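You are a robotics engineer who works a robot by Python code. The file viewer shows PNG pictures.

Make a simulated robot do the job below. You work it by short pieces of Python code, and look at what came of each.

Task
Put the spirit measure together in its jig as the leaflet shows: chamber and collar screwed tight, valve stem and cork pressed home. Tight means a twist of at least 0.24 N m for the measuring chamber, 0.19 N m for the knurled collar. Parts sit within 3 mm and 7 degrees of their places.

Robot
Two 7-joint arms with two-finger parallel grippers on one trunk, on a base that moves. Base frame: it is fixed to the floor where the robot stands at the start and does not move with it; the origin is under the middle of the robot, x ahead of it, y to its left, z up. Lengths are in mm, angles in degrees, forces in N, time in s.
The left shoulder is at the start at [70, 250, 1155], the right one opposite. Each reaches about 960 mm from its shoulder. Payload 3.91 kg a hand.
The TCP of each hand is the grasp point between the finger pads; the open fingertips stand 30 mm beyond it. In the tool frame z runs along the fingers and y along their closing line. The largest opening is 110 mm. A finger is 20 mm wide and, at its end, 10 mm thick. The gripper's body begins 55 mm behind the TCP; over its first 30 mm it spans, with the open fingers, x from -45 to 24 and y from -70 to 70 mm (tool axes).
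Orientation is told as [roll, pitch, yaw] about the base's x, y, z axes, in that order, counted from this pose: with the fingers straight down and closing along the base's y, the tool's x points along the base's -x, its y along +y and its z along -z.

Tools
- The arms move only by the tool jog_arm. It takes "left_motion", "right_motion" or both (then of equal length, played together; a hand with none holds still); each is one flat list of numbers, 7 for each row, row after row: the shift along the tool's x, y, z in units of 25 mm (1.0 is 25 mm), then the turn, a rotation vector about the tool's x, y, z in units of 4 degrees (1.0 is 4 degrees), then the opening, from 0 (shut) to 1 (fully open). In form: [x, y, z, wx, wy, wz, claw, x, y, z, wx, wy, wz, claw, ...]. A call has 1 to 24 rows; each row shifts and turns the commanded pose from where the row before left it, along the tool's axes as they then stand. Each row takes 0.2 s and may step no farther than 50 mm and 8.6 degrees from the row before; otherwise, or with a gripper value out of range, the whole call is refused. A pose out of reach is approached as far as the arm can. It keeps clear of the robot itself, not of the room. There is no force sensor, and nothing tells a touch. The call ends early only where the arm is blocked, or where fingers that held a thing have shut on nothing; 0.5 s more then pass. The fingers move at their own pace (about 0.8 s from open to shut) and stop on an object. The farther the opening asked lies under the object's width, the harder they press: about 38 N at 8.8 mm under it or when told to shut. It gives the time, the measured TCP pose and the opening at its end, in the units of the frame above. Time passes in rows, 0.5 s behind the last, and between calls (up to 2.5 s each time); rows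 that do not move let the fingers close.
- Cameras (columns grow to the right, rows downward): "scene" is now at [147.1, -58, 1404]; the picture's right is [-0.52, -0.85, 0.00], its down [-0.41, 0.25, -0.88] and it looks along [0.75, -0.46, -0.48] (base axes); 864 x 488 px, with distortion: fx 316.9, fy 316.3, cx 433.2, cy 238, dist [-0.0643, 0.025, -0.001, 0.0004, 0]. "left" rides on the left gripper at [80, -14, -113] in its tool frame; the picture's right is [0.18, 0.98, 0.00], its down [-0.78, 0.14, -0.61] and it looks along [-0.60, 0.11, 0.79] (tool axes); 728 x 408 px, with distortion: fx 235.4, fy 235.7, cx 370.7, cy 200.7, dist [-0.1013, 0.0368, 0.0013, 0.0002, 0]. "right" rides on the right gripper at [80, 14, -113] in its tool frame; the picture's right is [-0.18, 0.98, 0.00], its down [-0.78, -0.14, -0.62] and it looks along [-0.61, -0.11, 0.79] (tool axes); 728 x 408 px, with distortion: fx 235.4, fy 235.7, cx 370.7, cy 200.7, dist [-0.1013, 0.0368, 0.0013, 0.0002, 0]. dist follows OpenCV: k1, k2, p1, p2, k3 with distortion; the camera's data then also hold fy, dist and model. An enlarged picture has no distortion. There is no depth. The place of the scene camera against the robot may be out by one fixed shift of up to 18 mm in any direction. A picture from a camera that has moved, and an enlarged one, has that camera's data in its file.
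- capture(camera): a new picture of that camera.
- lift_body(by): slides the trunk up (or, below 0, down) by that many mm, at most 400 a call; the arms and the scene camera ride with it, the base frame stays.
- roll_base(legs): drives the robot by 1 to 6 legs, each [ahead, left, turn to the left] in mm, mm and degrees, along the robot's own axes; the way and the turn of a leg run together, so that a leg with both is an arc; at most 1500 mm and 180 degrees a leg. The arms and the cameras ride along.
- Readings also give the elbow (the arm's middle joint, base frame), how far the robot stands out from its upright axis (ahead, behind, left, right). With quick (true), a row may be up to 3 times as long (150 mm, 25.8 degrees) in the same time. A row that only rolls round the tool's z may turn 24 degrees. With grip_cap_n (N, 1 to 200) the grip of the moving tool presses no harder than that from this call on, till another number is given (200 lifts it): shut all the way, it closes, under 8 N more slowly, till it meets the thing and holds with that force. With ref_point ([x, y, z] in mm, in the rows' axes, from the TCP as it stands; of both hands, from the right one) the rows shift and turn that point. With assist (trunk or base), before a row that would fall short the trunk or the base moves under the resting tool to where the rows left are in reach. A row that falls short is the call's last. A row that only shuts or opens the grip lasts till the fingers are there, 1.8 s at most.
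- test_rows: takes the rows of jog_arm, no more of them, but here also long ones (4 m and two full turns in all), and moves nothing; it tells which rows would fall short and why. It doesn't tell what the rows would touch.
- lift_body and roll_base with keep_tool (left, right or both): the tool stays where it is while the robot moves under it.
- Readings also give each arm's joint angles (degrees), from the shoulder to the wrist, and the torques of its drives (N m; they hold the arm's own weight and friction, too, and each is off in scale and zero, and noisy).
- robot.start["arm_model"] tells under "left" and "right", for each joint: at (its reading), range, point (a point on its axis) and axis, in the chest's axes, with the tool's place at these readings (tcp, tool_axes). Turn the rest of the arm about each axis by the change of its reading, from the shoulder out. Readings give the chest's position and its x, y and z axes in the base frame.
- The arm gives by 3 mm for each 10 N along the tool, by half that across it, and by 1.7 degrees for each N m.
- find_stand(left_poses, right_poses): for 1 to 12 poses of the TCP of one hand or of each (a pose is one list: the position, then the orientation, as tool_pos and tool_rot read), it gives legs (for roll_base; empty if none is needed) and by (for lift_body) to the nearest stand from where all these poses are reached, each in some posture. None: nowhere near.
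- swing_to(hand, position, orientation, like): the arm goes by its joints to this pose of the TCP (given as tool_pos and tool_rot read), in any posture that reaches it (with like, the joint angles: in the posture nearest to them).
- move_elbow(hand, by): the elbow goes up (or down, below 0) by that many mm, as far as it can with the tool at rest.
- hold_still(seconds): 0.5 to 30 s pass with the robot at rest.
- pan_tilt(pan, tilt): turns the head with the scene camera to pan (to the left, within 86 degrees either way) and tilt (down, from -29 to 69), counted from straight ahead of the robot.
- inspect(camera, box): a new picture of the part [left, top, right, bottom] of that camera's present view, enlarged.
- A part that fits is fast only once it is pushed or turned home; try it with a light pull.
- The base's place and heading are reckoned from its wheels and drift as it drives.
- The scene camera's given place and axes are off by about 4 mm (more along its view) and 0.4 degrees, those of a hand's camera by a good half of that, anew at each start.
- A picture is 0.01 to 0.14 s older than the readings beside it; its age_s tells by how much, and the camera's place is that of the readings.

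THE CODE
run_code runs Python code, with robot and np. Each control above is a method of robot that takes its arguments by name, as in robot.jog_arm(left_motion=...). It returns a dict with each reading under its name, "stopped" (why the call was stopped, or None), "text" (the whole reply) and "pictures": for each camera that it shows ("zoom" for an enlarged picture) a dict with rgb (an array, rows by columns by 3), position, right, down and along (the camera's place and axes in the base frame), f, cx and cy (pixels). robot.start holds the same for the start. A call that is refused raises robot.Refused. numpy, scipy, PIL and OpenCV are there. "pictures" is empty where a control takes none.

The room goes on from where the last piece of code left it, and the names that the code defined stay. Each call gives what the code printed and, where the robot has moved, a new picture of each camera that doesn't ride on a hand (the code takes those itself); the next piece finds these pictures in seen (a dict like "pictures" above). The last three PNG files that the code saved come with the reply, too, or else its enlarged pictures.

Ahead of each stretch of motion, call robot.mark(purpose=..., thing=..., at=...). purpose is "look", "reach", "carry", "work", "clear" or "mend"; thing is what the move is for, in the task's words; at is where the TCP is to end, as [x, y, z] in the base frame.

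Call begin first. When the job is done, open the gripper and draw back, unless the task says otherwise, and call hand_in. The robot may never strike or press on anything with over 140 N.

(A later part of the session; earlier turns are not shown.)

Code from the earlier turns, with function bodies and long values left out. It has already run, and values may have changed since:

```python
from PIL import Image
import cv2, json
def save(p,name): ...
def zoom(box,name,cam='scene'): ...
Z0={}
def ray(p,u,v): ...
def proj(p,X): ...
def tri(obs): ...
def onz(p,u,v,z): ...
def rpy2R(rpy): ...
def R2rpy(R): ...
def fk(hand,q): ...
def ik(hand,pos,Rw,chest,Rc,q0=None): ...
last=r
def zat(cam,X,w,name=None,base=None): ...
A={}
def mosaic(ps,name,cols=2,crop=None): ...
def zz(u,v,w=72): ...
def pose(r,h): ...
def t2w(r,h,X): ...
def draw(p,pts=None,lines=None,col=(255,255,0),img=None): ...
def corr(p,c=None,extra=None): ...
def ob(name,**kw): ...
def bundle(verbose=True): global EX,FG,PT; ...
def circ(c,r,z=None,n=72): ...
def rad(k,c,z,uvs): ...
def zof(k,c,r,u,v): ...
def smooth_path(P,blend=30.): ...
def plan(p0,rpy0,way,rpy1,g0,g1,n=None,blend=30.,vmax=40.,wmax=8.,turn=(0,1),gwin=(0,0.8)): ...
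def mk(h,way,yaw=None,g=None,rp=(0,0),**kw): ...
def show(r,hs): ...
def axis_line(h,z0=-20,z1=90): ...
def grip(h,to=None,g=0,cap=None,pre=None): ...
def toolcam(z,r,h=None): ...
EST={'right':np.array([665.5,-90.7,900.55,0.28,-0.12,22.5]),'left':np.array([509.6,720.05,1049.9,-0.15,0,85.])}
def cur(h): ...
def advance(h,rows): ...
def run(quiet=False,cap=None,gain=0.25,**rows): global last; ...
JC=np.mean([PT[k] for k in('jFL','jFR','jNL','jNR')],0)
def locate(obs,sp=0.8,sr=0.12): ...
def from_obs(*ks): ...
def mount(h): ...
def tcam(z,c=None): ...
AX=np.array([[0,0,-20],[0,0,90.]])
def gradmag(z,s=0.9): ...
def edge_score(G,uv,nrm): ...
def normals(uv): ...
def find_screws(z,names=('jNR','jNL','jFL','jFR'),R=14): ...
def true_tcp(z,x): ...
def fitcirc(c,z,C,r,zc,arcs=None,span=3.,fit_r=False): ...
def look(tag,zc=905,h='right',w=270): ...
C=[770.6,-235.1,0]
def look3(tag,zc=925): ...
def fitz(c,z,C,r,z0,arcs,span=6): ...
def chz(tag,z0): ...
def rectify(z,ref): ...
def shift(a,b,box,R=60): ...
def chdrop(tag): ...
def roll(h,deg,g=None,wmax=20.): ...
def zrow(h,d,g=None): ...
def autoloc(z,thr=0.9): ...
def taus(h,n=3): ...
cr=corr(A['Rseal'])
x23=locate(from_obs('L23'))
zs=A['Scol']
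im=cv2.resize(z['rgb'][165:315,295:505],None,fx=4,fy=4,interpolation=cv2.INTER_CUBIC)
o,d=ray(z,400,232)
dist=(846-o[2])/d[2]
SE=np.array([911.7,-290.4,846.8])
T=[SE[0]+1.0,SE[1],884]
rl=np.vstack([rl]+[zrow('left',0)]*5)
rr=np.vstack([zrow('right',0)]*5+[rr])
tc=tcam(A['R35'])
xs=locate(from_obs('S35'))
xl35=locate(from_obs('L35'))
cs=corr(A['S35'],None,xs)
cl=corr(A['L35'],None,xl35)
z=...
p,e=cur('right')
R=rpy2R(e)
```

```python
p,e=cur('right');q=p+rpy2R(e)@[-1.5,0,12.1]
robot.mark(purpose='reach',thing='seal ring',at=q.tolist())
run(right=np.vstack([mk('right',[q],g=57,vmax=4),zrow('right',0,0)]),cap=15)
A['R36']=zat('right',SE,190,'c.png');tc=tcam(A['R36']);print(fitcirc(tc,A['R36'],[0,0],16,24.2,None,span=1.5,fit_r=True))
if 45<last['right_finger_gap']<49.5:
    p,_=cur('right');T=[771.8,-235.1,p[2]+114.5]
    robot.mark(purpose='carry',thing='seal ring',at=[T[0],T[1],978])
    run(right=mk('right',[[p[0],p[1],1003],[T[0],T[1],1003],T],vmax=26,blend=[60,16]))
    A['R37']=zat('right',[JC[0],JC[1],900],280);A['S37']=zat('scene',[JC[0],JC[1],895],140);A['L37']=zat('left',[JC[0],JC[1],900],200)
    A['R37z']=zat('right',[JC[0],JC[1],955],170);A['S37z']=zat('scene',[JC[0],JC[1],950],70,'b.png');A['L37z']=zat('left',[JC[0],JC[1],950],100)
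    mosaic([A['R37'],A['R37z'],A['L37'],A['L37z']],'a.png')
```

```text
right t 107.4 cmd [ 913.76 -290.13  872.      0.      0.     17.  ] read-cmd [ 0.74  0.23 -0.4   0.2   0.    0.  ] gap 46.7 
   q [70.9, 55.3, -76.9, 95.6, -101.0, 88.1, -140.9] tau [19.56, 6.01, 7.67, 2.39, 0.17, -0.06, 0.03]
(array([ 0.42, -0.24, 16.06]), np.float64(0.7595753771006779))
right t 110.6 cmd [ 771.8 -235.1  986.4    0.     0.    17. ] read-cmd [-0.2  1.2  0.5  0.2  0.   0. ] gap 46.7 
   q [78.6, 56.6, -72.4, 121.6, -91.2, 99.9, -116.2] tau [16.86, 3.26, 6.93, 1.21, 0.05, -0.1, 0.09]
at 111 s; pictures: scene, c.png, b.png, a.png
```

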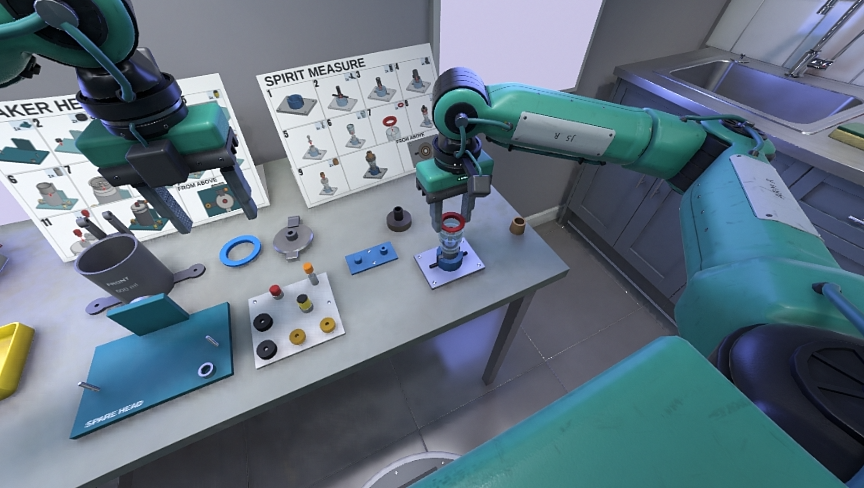

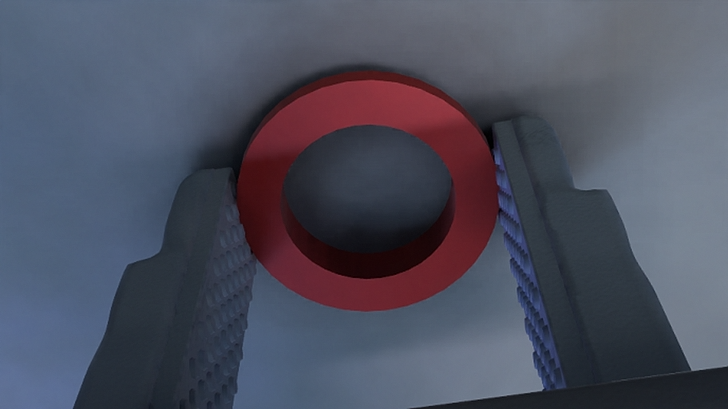

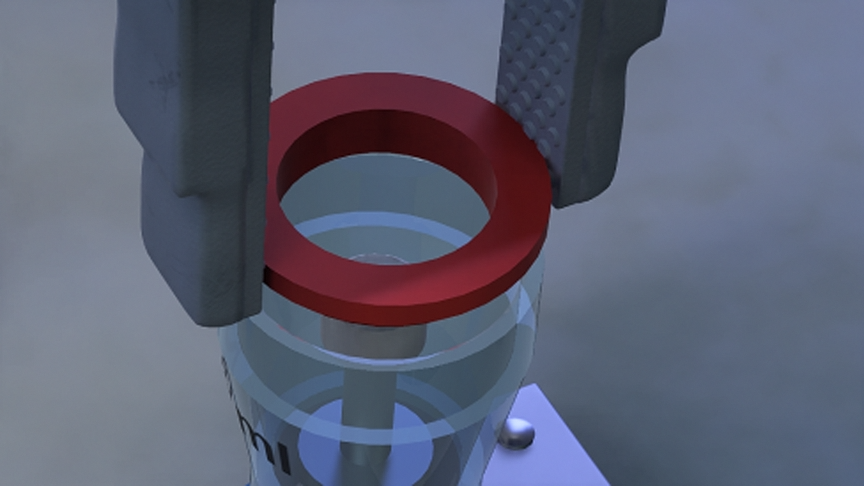

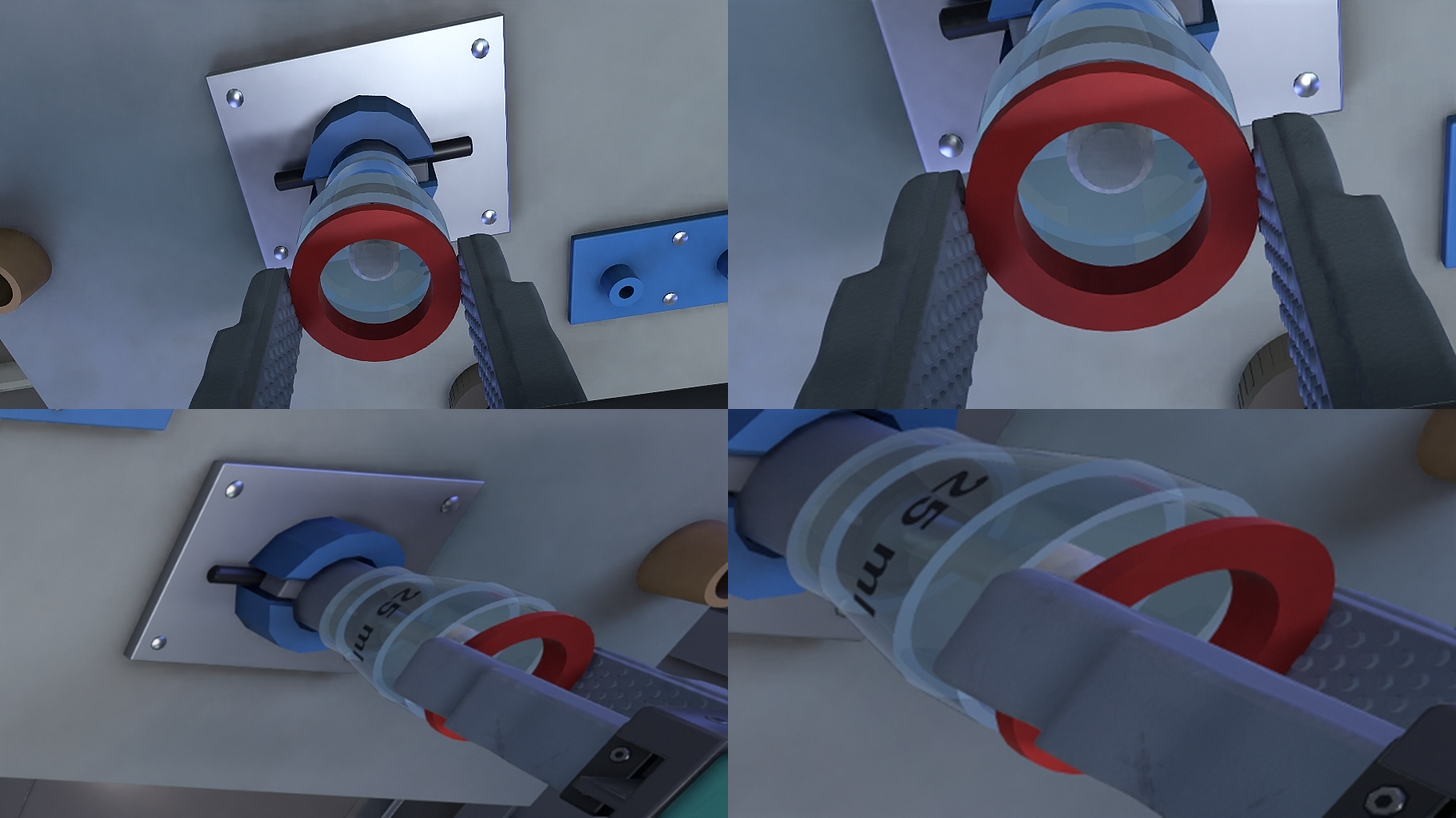

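```python
ob('jNR',R37=(235,98));ob('jNL',R37=(480.5,48));ob('jFL',R37=(489.5,217));ob('jFR',R37=(281.5,252.5));ob('bN',R37=(680.5,238.5));ob('bF',R37=(670.5,299))
ob('jFL',L37=(234.5,79.5));ob('jFR',L37=(450,95));ob('jNL',L37=(158,234));ob('cFR',L37=(484,72))
xr=locate(from_obs('R37'));xs=autoloc(A['S37']);xl=locate(from_obs('L37'),sp=1.5)
from scipy.optimize import minimize
def multifit(views,X0):
    """views: (picture, extra, [(r,dz,arcs)])"""
    pre=[];t=np.linspace(0,360,121)[:-1]
    for z,x,cs_ in views:
        for r,dz,arcs in cs_:
            m=np.ones(len(t),bool) if arcs is None else np.any([((t-a)%360)<=(b-a) for a,b in arcs],0);pre.append((z,corr(z,None,x),r,dz,m))
    X=np.array(X0,float)
    for sg in(4,2,1):
        G={id(z):gradmag(z,sg) for z,_,_ in views}
        def f(X,each=False):
            o=[]
            for z,c,r,dz,m in pre:
                uv=proj(c,circ(X,r,X[2]+dz,120));o.append(np.tanh(edge_score(G[id(z)],uv[:-1][m],normals(uv)[:-1][m])*sg/1.0).mean())
            return o if each else -sum(o)
        X=minimize(f,X,method='Nelder-Mead',options=dict(initial_simplex=np.vstack([X,X+.4*np.eye(3)]),xatol=.02,fatol=1e-4)).x
    ims=[draw(corr(z,None,x),lines=[circ(X,r,X[2]+dz) for r,dz,_ in cs_]) for z,x,cs_ in views]
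    print('fit',X,np.round(f(X,True),2));return X,ims
X,ims=multifit([(A['R37z'],xr,[(15.9,0,None)]),(A['S37z'],xs,[(15.8,0,None)]),(A['L37z'],xl,[(15.8,0,[(250,360)]),(23.7,0,[(260,330)])])],[770.6,-235,962])
Y,ims2=multifit([(A['S35'],locate(from_obs('S35')),[(21,0,None)]),(A['L35'],locate(from_obs('L35'),sp=1.5),[(21,0,None),(23.7,0,None)])],[770.6,-235,948])
print(Y-X);mosaic(ims+ims2[1:],'a.png')
```

```text
locate [-0.44  0.31 -0.03 -0.02 -0.02 -0.05] res [ 0.  -0.   0.   0.3 -0.1  0.1 -0.3 -0.   0.2 -0.1  0.1 -0.2]
locate [ 0.19  0.23  0.59 -0.01 -0.03 -0.05] res [-0.6  0.3  0.5  0.1  0.6 -0.1 -0.5 -0.4]
locate [ 1.26  2.78  3.86 -0.24 -0.01 -0.08] res [-0.2  0.8 -0.3 -0.6  0.9  0.2 -0.1 -0.1]
fit [ 769.8  -235.25  962.88] [0.79 0.68 0.14 0.44]
locate [-0.19 -0.05  0.18 -0.03 -0.01  0.05] res [-0.1 -0.4 -0.2 -0.2  0.3  0.2  0.   0.4]
locate [ 0.9   2.91  3.49 -0.23 -0.01 -0.08] res [-0.2  0.8 -0.3 -0.6  0.8  0.2 -0.1 -0.1]
fit [ 770.32 -234.7   948.29] [0.55 0.4  0.37]
[  0.52   0.54 -14.59]
at 111 s; pictures: a.png
```

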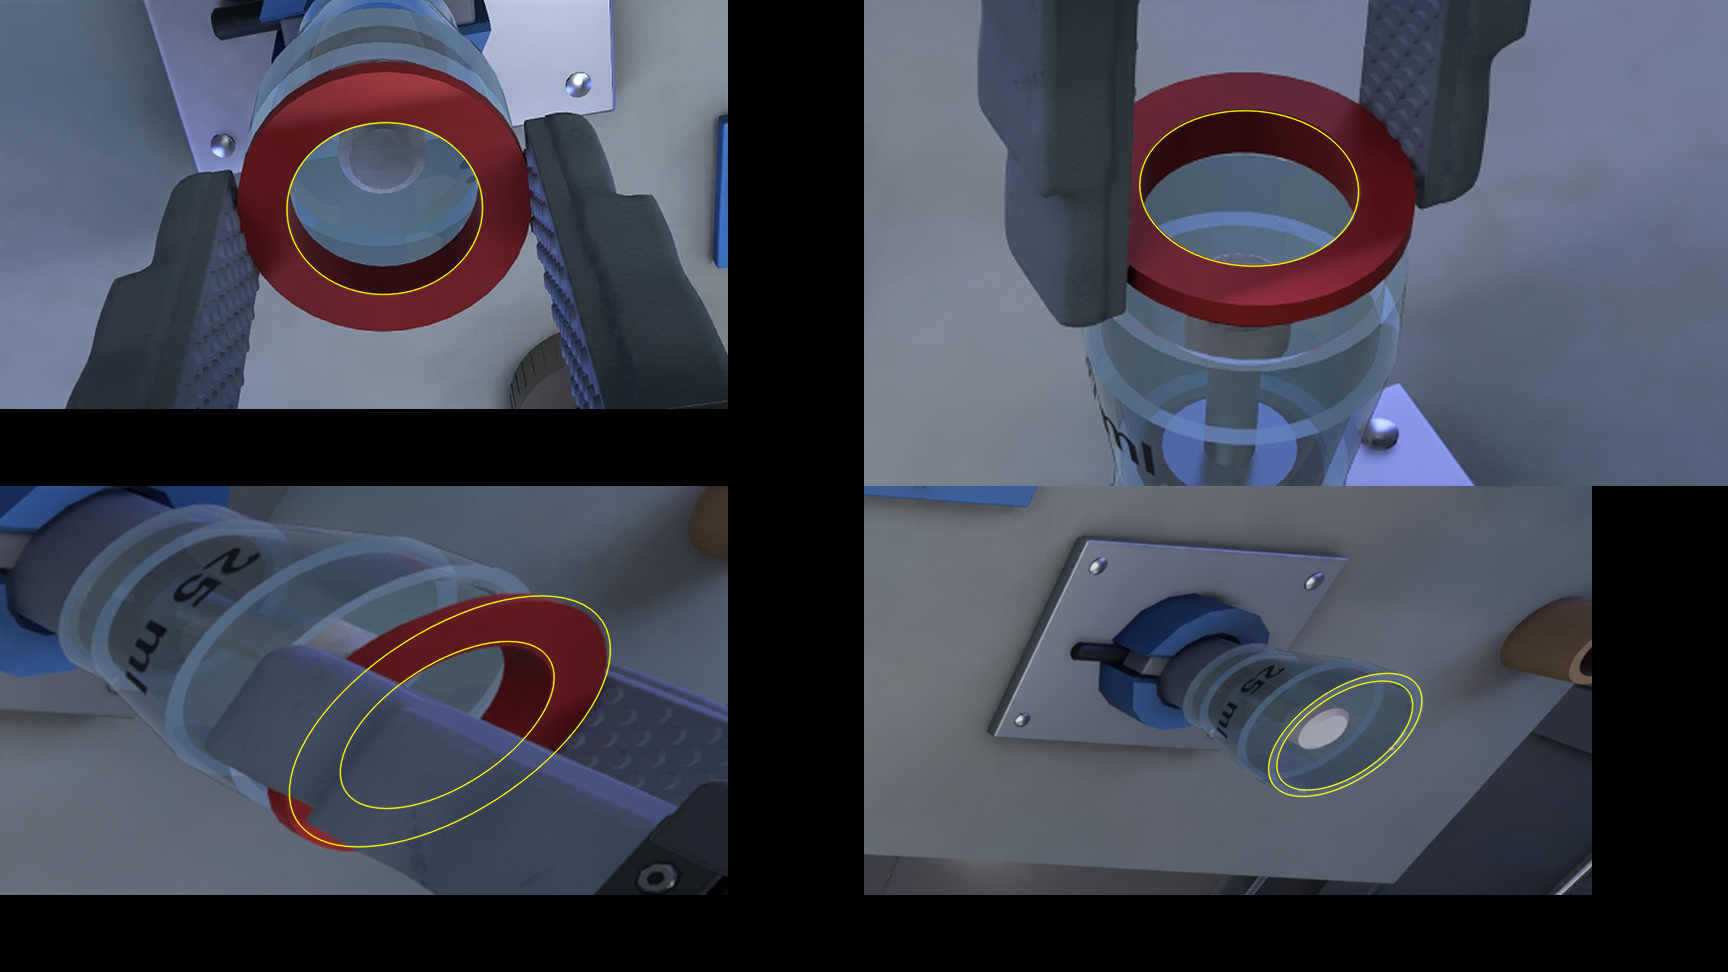

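```python
p,_=cur('right');q=p+[0.3,0.5,0]
run(right=mk('right',[q+[0,0,-1.5],q+[0,0,-9.3]],vmax=2.5,blend=1.5),gain=0)
def look4(tag,zc=950,w=70):
    A['R'+tag]=zat('right',[JC[0],JC[1],900],280);A['S'+tag]=zat('scene',[JC[0],JC[1],895],140);A['L'+tag]=zat('left',[JC[0],JC[1],900],200)
    A['R'+tag+'z']=zat('right',[JC[0],JC[1],zc+5],180);A['S'+tag+'z']=zat('scene',[JC[0],JC[1],zc],w);A['L'+tag+'z']=zat('left',[JC[0],JC[1],zc-15],w*1.7)
    xr=locate([o[:4] for o in find_screws(A['R'+tag],('jNR','jNL','jFL','jFR','bN','bF'),R=9) if o[4]>0.8] or [(A['R'+tag],'jNR',*proj(corr(A['R'+tag]),PT['jNR'])[0])]);xs=autoloc(A['S'+tag])
    p,R=true_tcp(A['R'+tag],xr);print('seen tcp',p,R2rpy(R),'minus cmd',p-EST['right'][:3])
    mosaic([A['S'+tag+'z']['rgb'][:,68:796],A['R'+tag+'z'],A['L'+tag+'z']],'a.png')
    return xr,xs
xr,xs=look4('38')
```

```text
right t 112.1 cmd [ 772.05 -234.3   977.23    0.      0.     17.  ] read-cmd [ 0.05 -1.1   1.97 -0.3  -0.2   0.  ] gap 46.7 
   q [78.0, 56.6, -72.9, 121.6, -92.5, 99.6, -116.3] tau [15.1, 1.93, 5.25, 1.42, 0.27, -0.22, 0.1]
locate [ 0.5  -0.51  1.    0.11  0.02 -0.08] res [-1.   0.2  0.4  1.   0.3 -0.6  0.6 -0.4 -0.1  0.2 -0.2 -0.7]
locate [ 0.02  0.2   0.44 -0.01 -0.02 -0.05] res [-0.9 -0.1  0.3  0.2  0.4  0.1  0.1 -0.2]
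seen tcp [ 771.45 -235.52  978.49] [-0.25 -0.12 16.98] minus cmd [-0.6  -1.22  1.26]
at 112 s; pictures: scene, a.png
```

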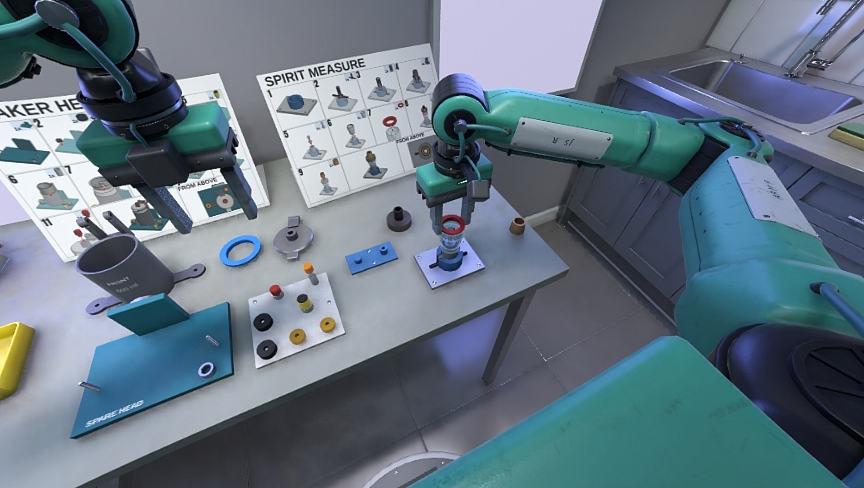

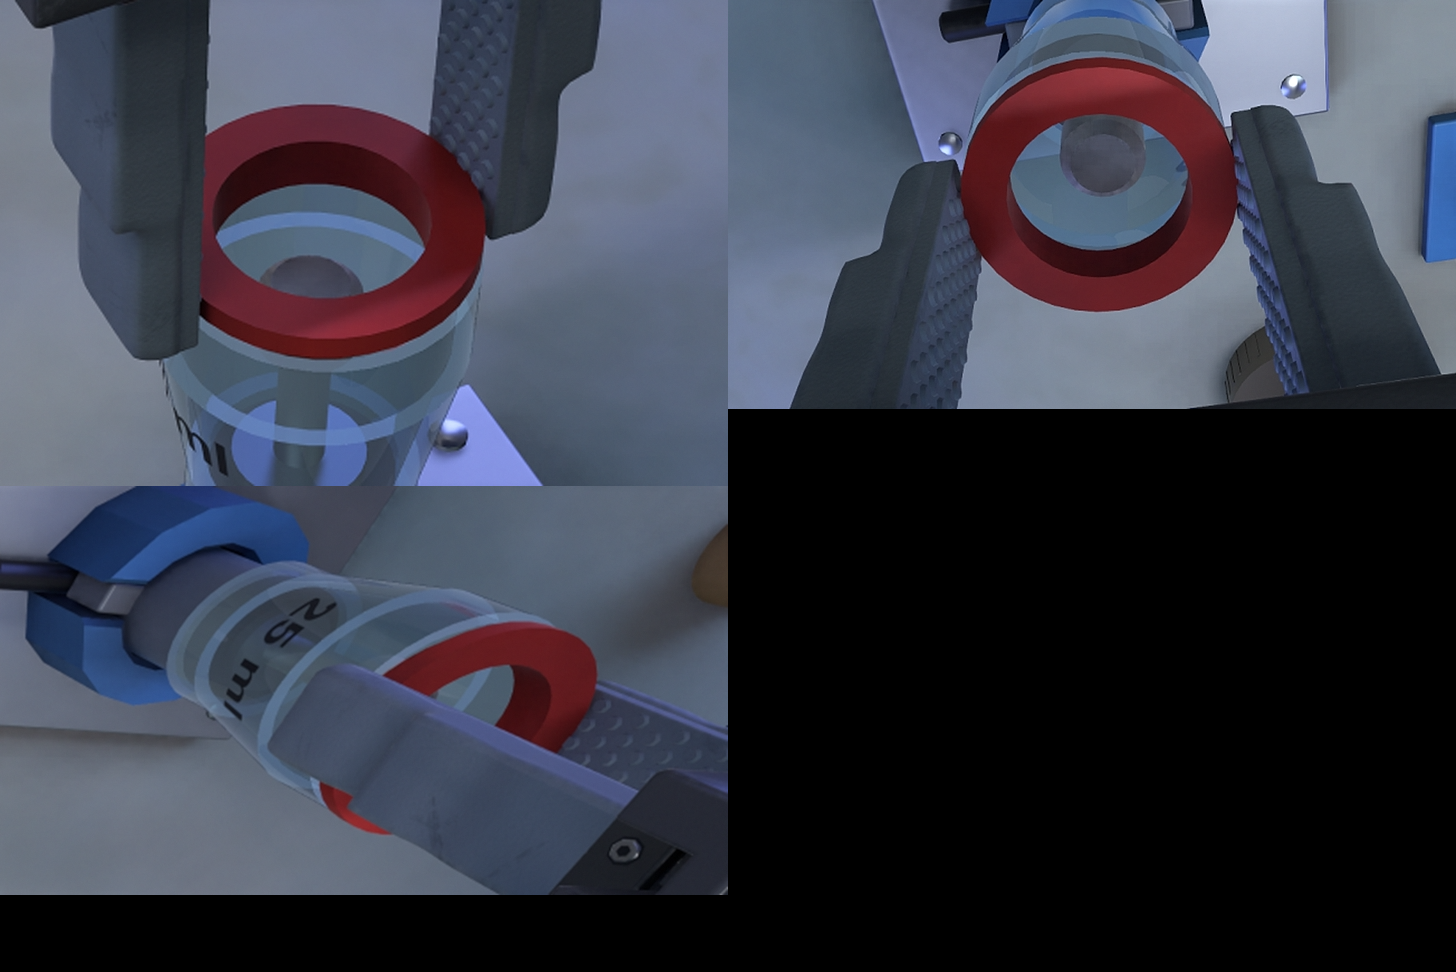

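```python
robot.mark(purpose='clear',thing='seal ring',at=cur('right')[0].tolist())
run(right=np.vstack([zrow('right',-1.5,54),zrow('right',0,72)]),gain=0)
xr,xs=look4('39')
X,ims=multifit([(A['R39z'],xr,[(15.9,0,None)]),(A['S39z'],xs,[(15.8,0,None)])],[770.4,-234.8,952.5])
```

```text
right t 112.8 cmd [ 772.05 -234.3   978.73    0.      0.     17.  ] read-cmd [ 0.65  0.   -0.53 -0.3  -0.1   0.  ] gap 71.9 
   q [78.0, 56.5, -72.9, 121.7, -92.5, 99.6, -116.2] tau [17.56, 3.56, 7.09, 1.05, 0.19, -0.04, 0.07]
locate [ 0.61  0.19 -0.38  0.02  0.03 -0.01] res [-0.1 -0.4  0.3  0.9  0.1 -0.5 -0.5  0.4  0.3  0.1 -0.1 -0.5]
locate [ 0.07  0.2   0.4  -0.02 -0.03 -0.06] res [-0.7  0.2  0.5 -0.1  0.2  0.3 -0.1 -0.5]
seen tcp [ 771.27 -234.69  977.6 ] [-0.23 -0.05 17.02] minus cmd [-0.78 -0.39 -1.13]
fit [ 770.85 -236.22  952.43] [0.82 0.8 ]
at 113 s; pictures: scene, a.png
```

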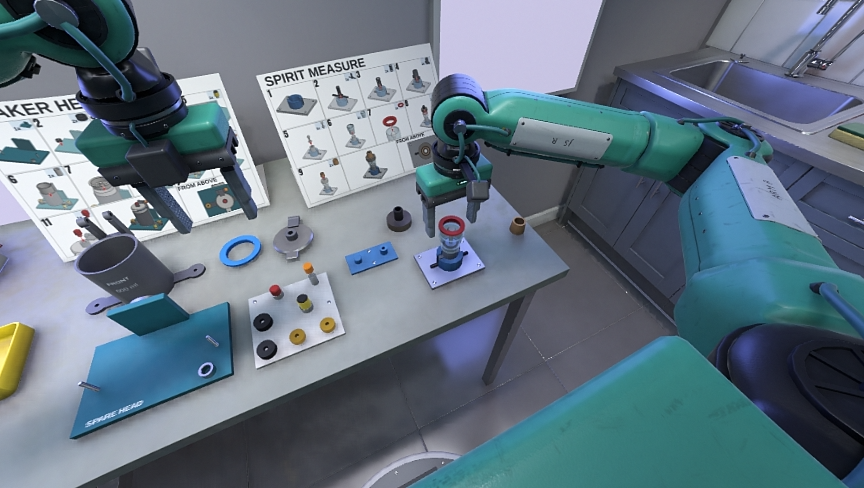

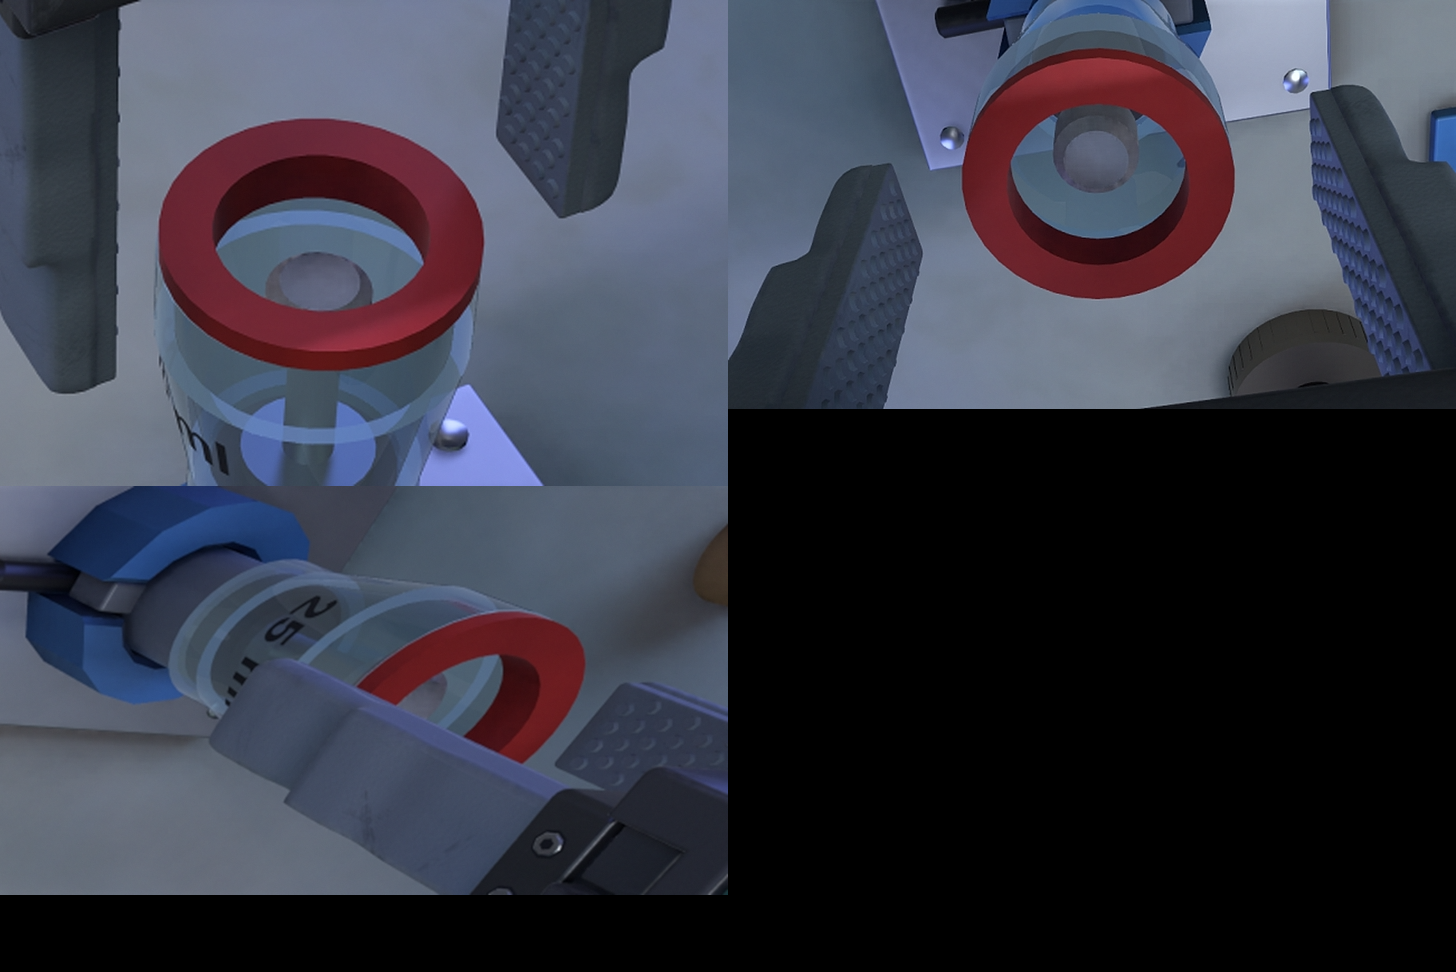

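```python
SEAL=X.copy();co=PT['coltop'];p,_=cur('right');T=[co[0]+1.5,co[1]-0.3,874]
robot.mark(purpose='reach',thing='knurled collar',at=T)
run(right=mk('right',[[p[0],p[1],1003],[T[0]-25,T[1]-18,995],[T[0],T[1],935],T],g=74,vmax=26,blend=[18,50,28]))
A['R40']=zat('right',[co[0],co[1],862],220);tc=tcam(A['R40'])
Image.fromarray(draw(tc,lines=[AX,circ([0,0,16.5],28),circ([0,0,-10],7)])).save('a.png')
A['S40']=zat('scene',[835,-190,890],170,'b.png');A['L40']=zat('left',[835,-190,890],230,'c.png')
```

```text
right t 116.2 cmd [ 902.35 -144.1   874.      0.      0.     17.  ] read-cmd [ 0.65 -1.3   0.9   0.1   0.    0.  ] gap 74.7 
   q [73.6, 38.2, -79.0, 90.5, -103.0, 90.5, -129.2] tau [22.87, 2.93, 7.58, 2.83, 0.11, -0.05, 0.05]
at 116 s; pictures: scene, a.png, b.png, c.png
```

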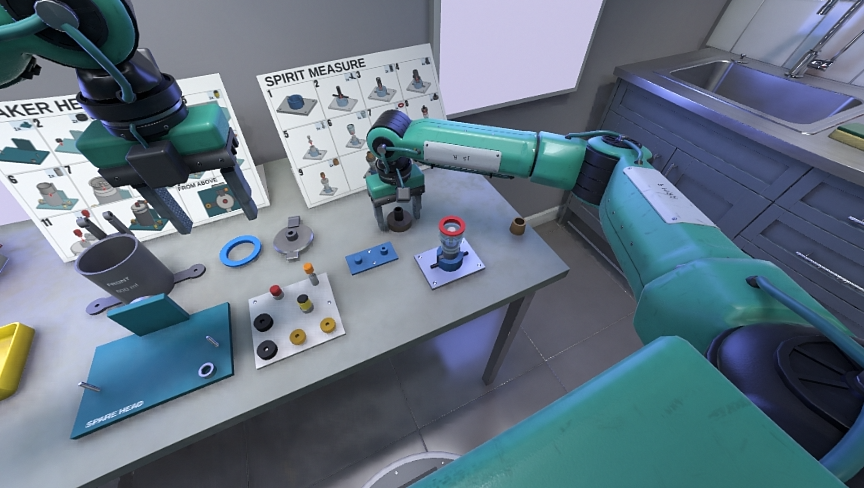

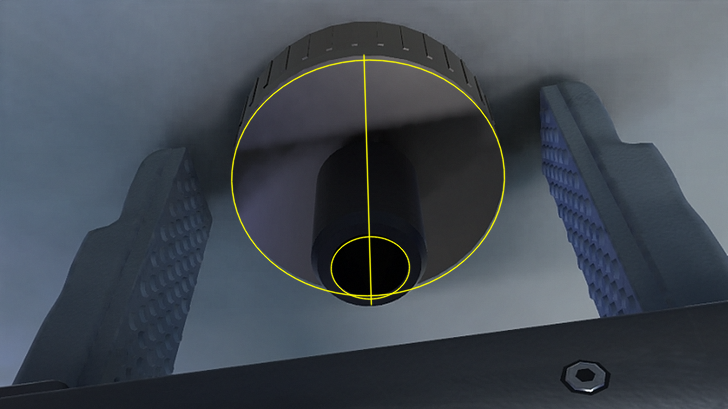

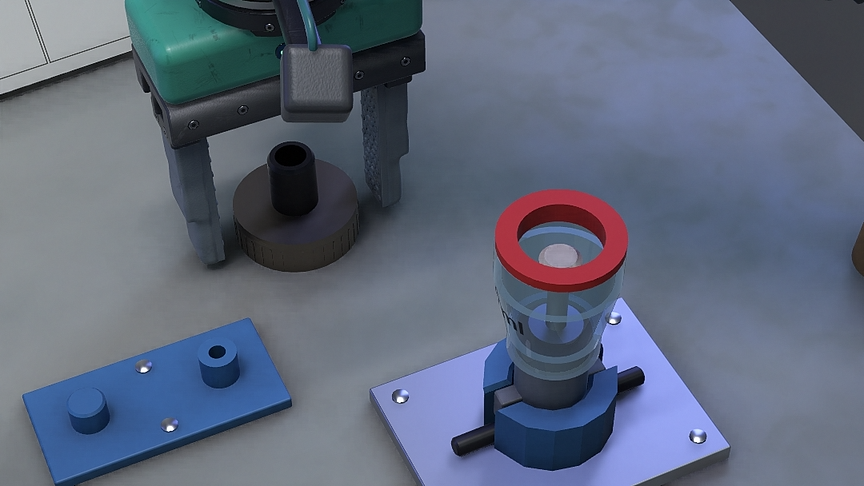

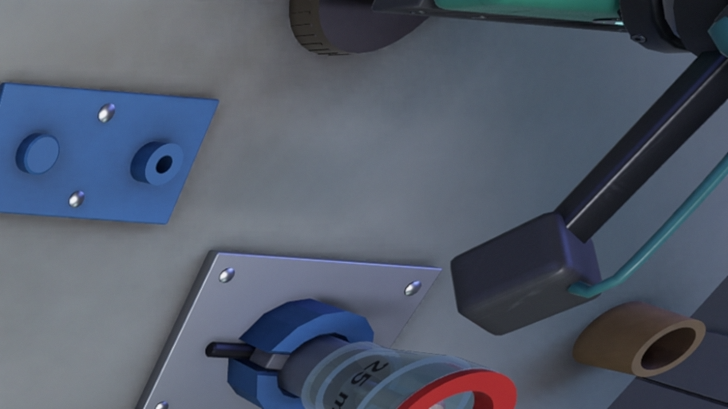

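```python
for z in(15,16,17): print(z,fitcirc(tc,A['R40'],[1,0],28,z,None,span=1.2,fit_r=True))
p,e=cur('right');grip('right',p+rpy2R(e)@[1.0,0,0],pre=66,cap=15)
A['R41']=zat('right',[co[0],co[1],862],220)
if 53<last['right_finger_gap']<58:
    p,_=cur('right');T=[771.8,-235.8,p[2]+119.5]
    robot.mark(purpose='carry',thing='knurled collar',at=[T[0],T[1],978])
    rr=mk('right',[[p[0],p[1],1012],[T[0],T[1],1012],T],yaw=65,vmax=26,blend=[65,17],turn=(.2,.93))
    print(robot.test_rows(right_motion=rr.ravel().tolist())['text'])
    run(right=rr)
    xr,xs=look4('42',962,80)
    mosaic([A['R42'],A['L42']],'b.png',1)
```

```text
15 (array([ 1.84,  0.18, 27.58]), np.float64(0.598516175580985))
16 (array([ 1.18,  0.12, 27.82]), np.float64(0.5973125365001003))
17 (array([ 0.64,  0.  , 28.  ]), np.float64(0.5988508070572626))
right t 117.8 cmd [ 901.56 -144.72  874.23    0.      0.     17.  ] read-cmd [-0.16  0.92 -0.33  0.1   0.    0.  ] gap 55.6 
   q [73.5, 38.2, -79.0, 90.7, -103.1, 90.5, -129.0] tau [23.1, 1.92, 7.62, 2.55, 0.12, -0.04, 0.04]
every row is in reach
right t 121.0 cmd [ 771.8  -235.8   993.64    0.      0.     65.  ] read-cmd [-1.3   1.3  -0.14  0.   -0.1  -0.2 ] gap 55.5 
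   q [79.4, 56.6, -72.2, 121.8, -90.6, 100.5, -163.8] tau [16.99, 3.13, 6.95, 1.07, 0.02, -0.07, 0.08]
locate [ 0.83  0.41  0.12 -0.    0.04  0.06] res [ 0.6  0.3 -0.1  0.  -0.3 -0.4]
locate [ 0.09  0.3   0.27 -0.02 -0.02 -0.05] res [-0.4  0.4  0.3  0.2  0.4  0.1 -0.4 -0.7]
seen tcp [ 770.07 -234.82  992.99] [ 0.07 -0.14 64.73] minus cmd [-1.4   0.66 -0.62]
at 121 s; pictures: scene, a.png, b.png
```

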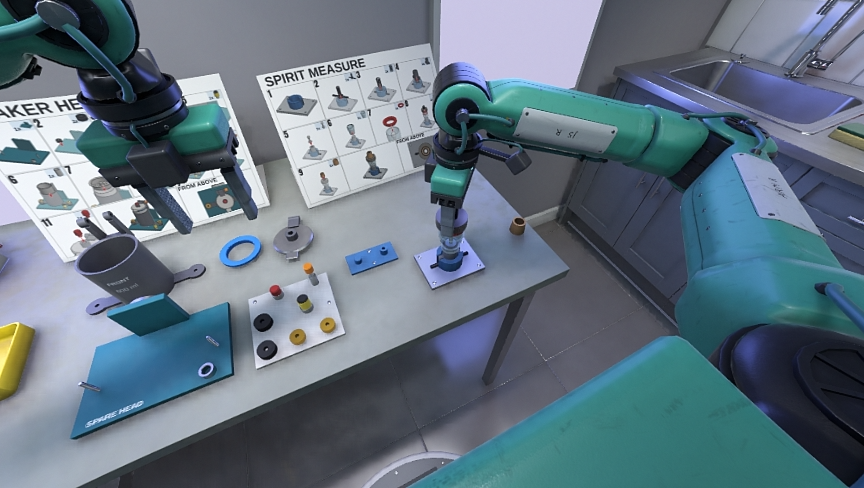

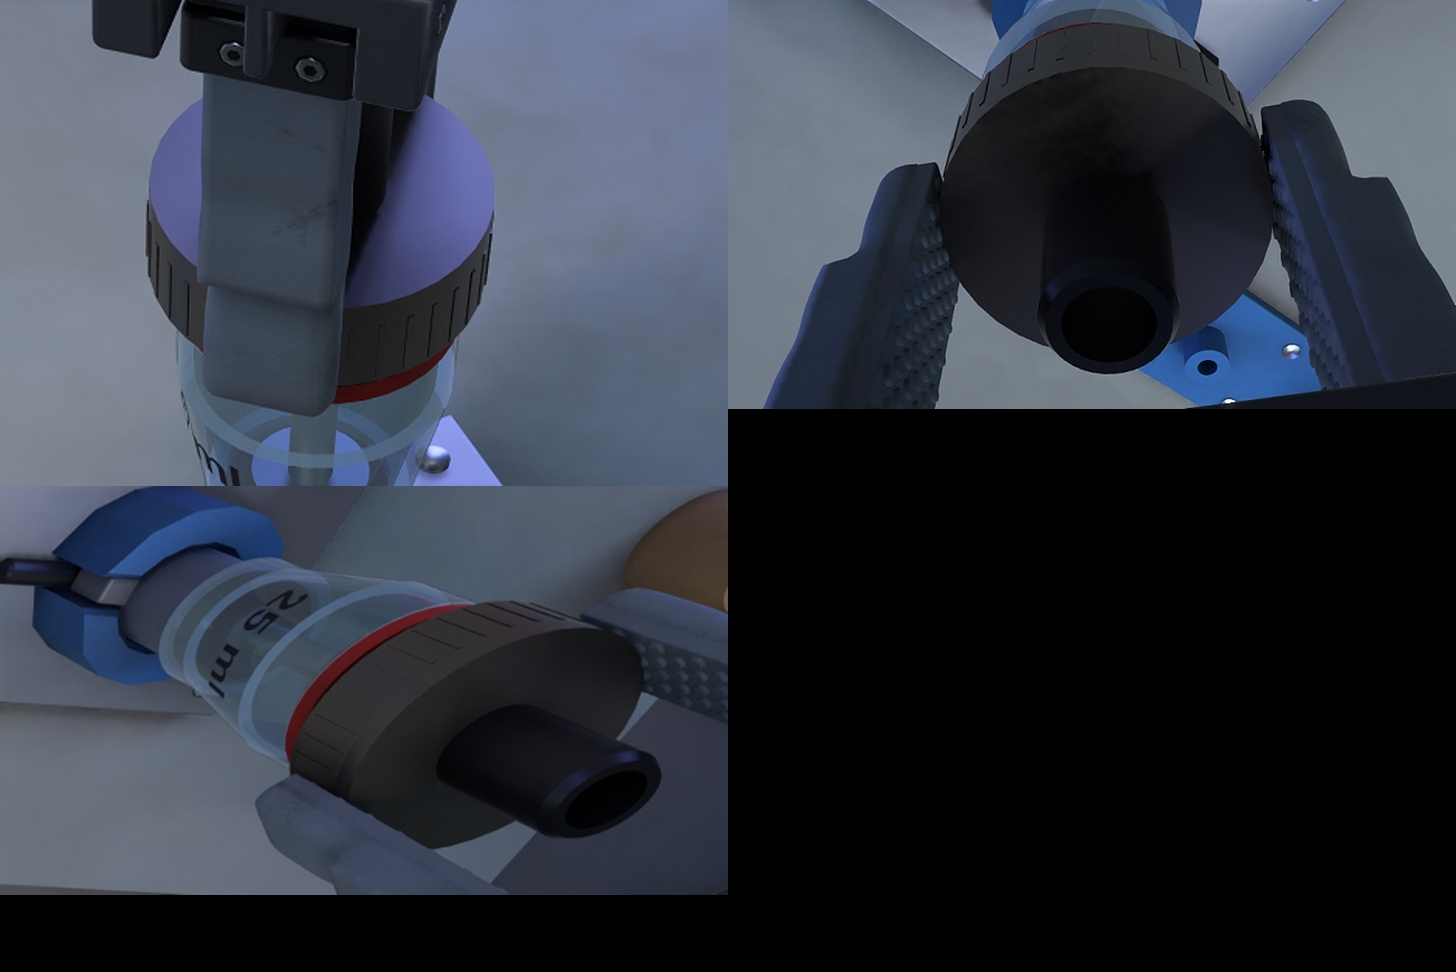

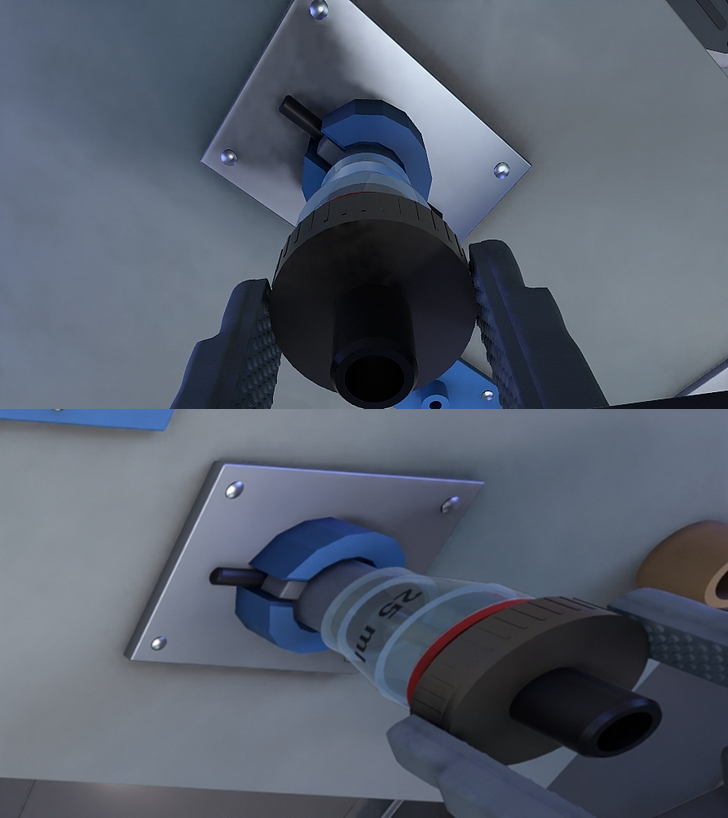

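```python
X,ims=multifit([(A['R42z'],xr,[(27.9,0,None)]),(A['S42z'],xs,[(27.9,0,[(185,300),(40,110)])])],[770.2,-235,976])
Y,ims2=multifit([(A['S40'],autoloc(A['S40']),[(15.8,0,None)]),(A['R39z'],autoloc(A['R39']),[(15.9,0,None)])],SEAL)
print(Y-X, fitcirc(tcam(A['R42z']),A['R42z'],[0,0],28,17,None,span=1.2,fit_r=True))
mosaic(ims,'a.png',1)
```

```text
fit [ 769.73 -234.86  976.66] [0.36 0.64]
locate [-0.05  0.16  0.25 -0.02 -0.01  0.  ] res [-0.4  0.2  0.4  0.2  0.  -0.3]
locate [ 0.58  0.16 -0.4   0.    0.02  0.04] res [-0.1 -0.3  0.3  0.6  0.2 -0.7 -0.4  0.4]
fit [ 770.83 -236.25  952.56] [0.95 0.82]
[  1.1   -1.39 -24.11] (array([-0.78, -0.12, 28.12]), np.float64(0.6628316690405285))
at 121 s; pictures: a.png
```

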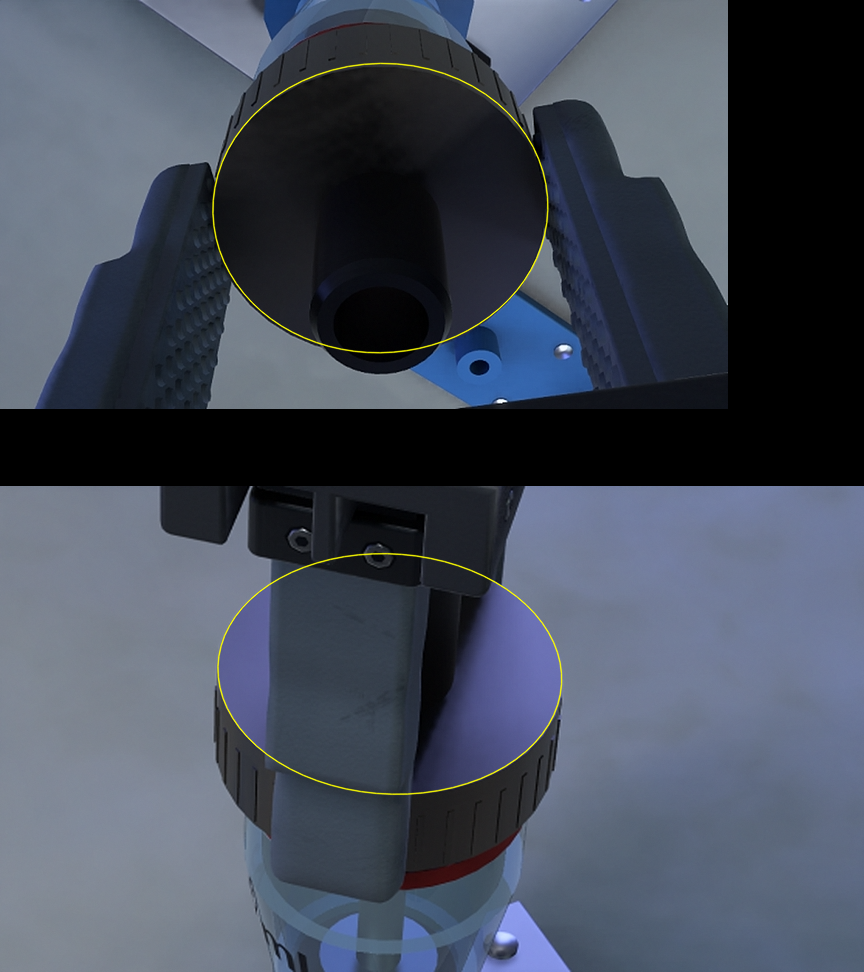

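```python
p42,_=cur('right');q=p42+[1.0,-1.2,0]
run(right=mk('right',[q+[0,0,-1.5],q+[0,0,-16.5]],vmax=3,blend=1.5),gain=0)
xr,xs=look4('43',950,80)
X,ims=multifit([(A['R43z'],xr,[(27.9,0,None)]),(A['S43z'],xs,[(27.9,0,[(185,300),(40,110)])])],[770.8,-236,961])
```

```text
right t 122.7 cmd [ 772.47 -236.68  977.11    0.      0.     65.  ] read-cmd [-0.07 -0.82  1.79  0.   -0.2  -0.2 ] gap 55.5 
   q [77.7, 57.0, -72.9, 121.7, -92.4, 99.0, -164.5] tau [15.66, 3.59, 6.35, 0.66, -0.09, -0.01, 0.02]
locate [-0.37 -0.02  1.19  0.1  -0.13 -0.06] res [ 1.1 -0.2 -0.1  1.2 -3.  -1.2]
locate [ 0.02  0.19  0.33 -0.02 -0.01 -0.05] res [-0.6  0.2  0.2 -0.   0.3  0.3  0.  -0.5]
seen tcp [ 771.59 -236.28  975.58] [-0.15  0.11 64.75] minus cmd [-0.88  0.4  -1.52]
fit [ 771.49 -236.63  960.57] [0.61 0.62]
at 123 s; pictures: scene, a.png
```

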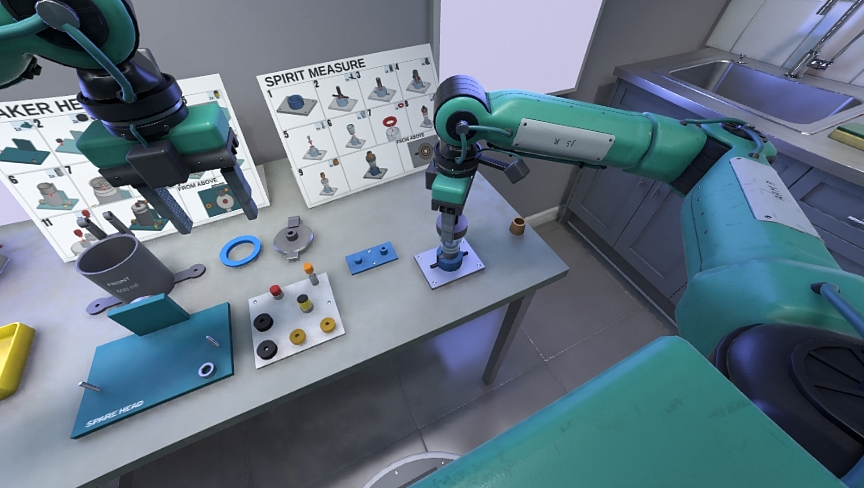

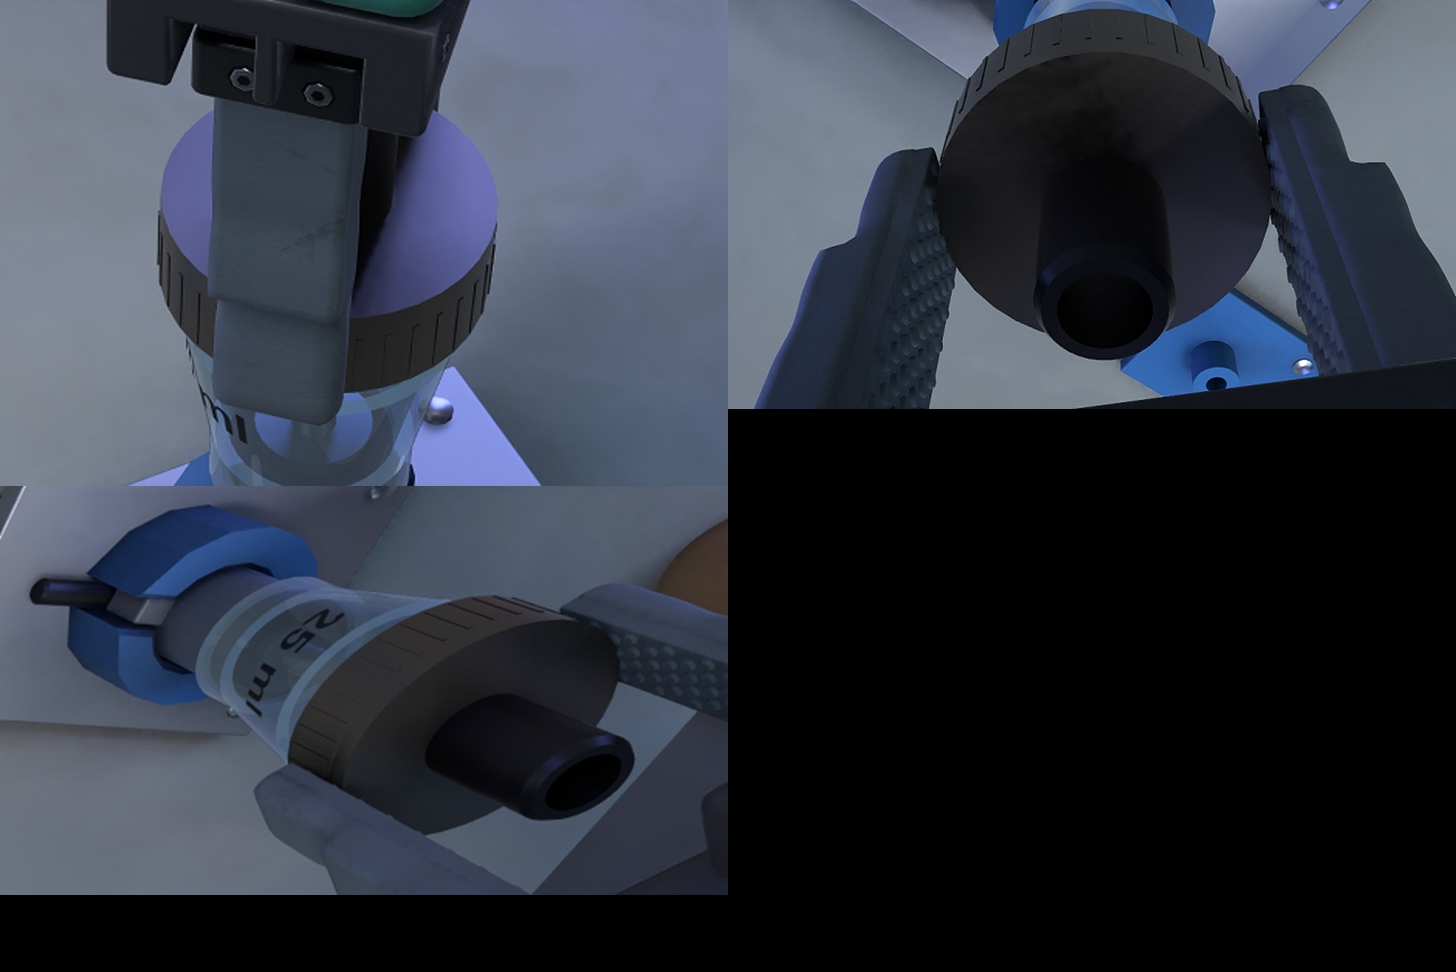

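```python
p,e=cur('right');r0=plan(p,e,[p+[-0.5,0.5,-1.7]],[0,0,65],0,0,n=1)
rr=np.vstack([r0,roll('right',328,wmax=18.5)]);print(len(rr),robot.test_rows(right_motion=rr.ravel().tolist())['text'])
robot.mark(purpose='work',thing='knurled collar',at=(p+[-0.5,0.5,-1.7]).tolist())
run(right=rr,gain=0,cap=12)
xr,xs=look4('44',950,80)
xl=locate(from_obs('L37'),sp=1.5)
def colfit(tag,xr,xs,z0):
    return multifit([(A['R'+tag+'z'],xr,[(27.9,0,None)]),(A['S'+tag+'z'],xs,[(27.9,0,[(60,290)])])],[770.8,-235.8,z0])
X,ims=colfit('44',xr,xs,959)
```

```text
24 every row is in reach
right t 127.8 cmd [ 771.97 -236.18  975.41    0.      0.   -263.  ] read-cmd [ 0.63 -0.72  0.89 -0.5  -0.1  -0.3 ] gap 55.5 
   q [75.3, 56.6, -70.0, 121.9, -93.4, 100.4, 163.6] tau [15.33, 3.82, 6.29, 1.43, -0.03, 0.05, 0.06]
locate [ 1.    0.13  0.25 -0.02  0.08  0.04] res [0.2 0. ]
locate [ 0.12  0.14  0.45 -0.02 -0.02 -0.02] res [-0.7  0.1  0.6  0.   0.1 -0.1]
seen tcp [ 770.84 -237.32  976.56] [-0.29 -0.17 96.8 ] minus cmd [-1.14 -1.15  1.15]
locate [ 1.26  2.78  3.86 -0.24 -0.01 -0.08] res [-0.2  0.8 -0.3 -0.6  0.9  0.2 -0.1 -0.1]
fit [ 770.95 -237.02  960.5 ] [0.77 0.16]
at 128 s; pictures: scene, a.png
```

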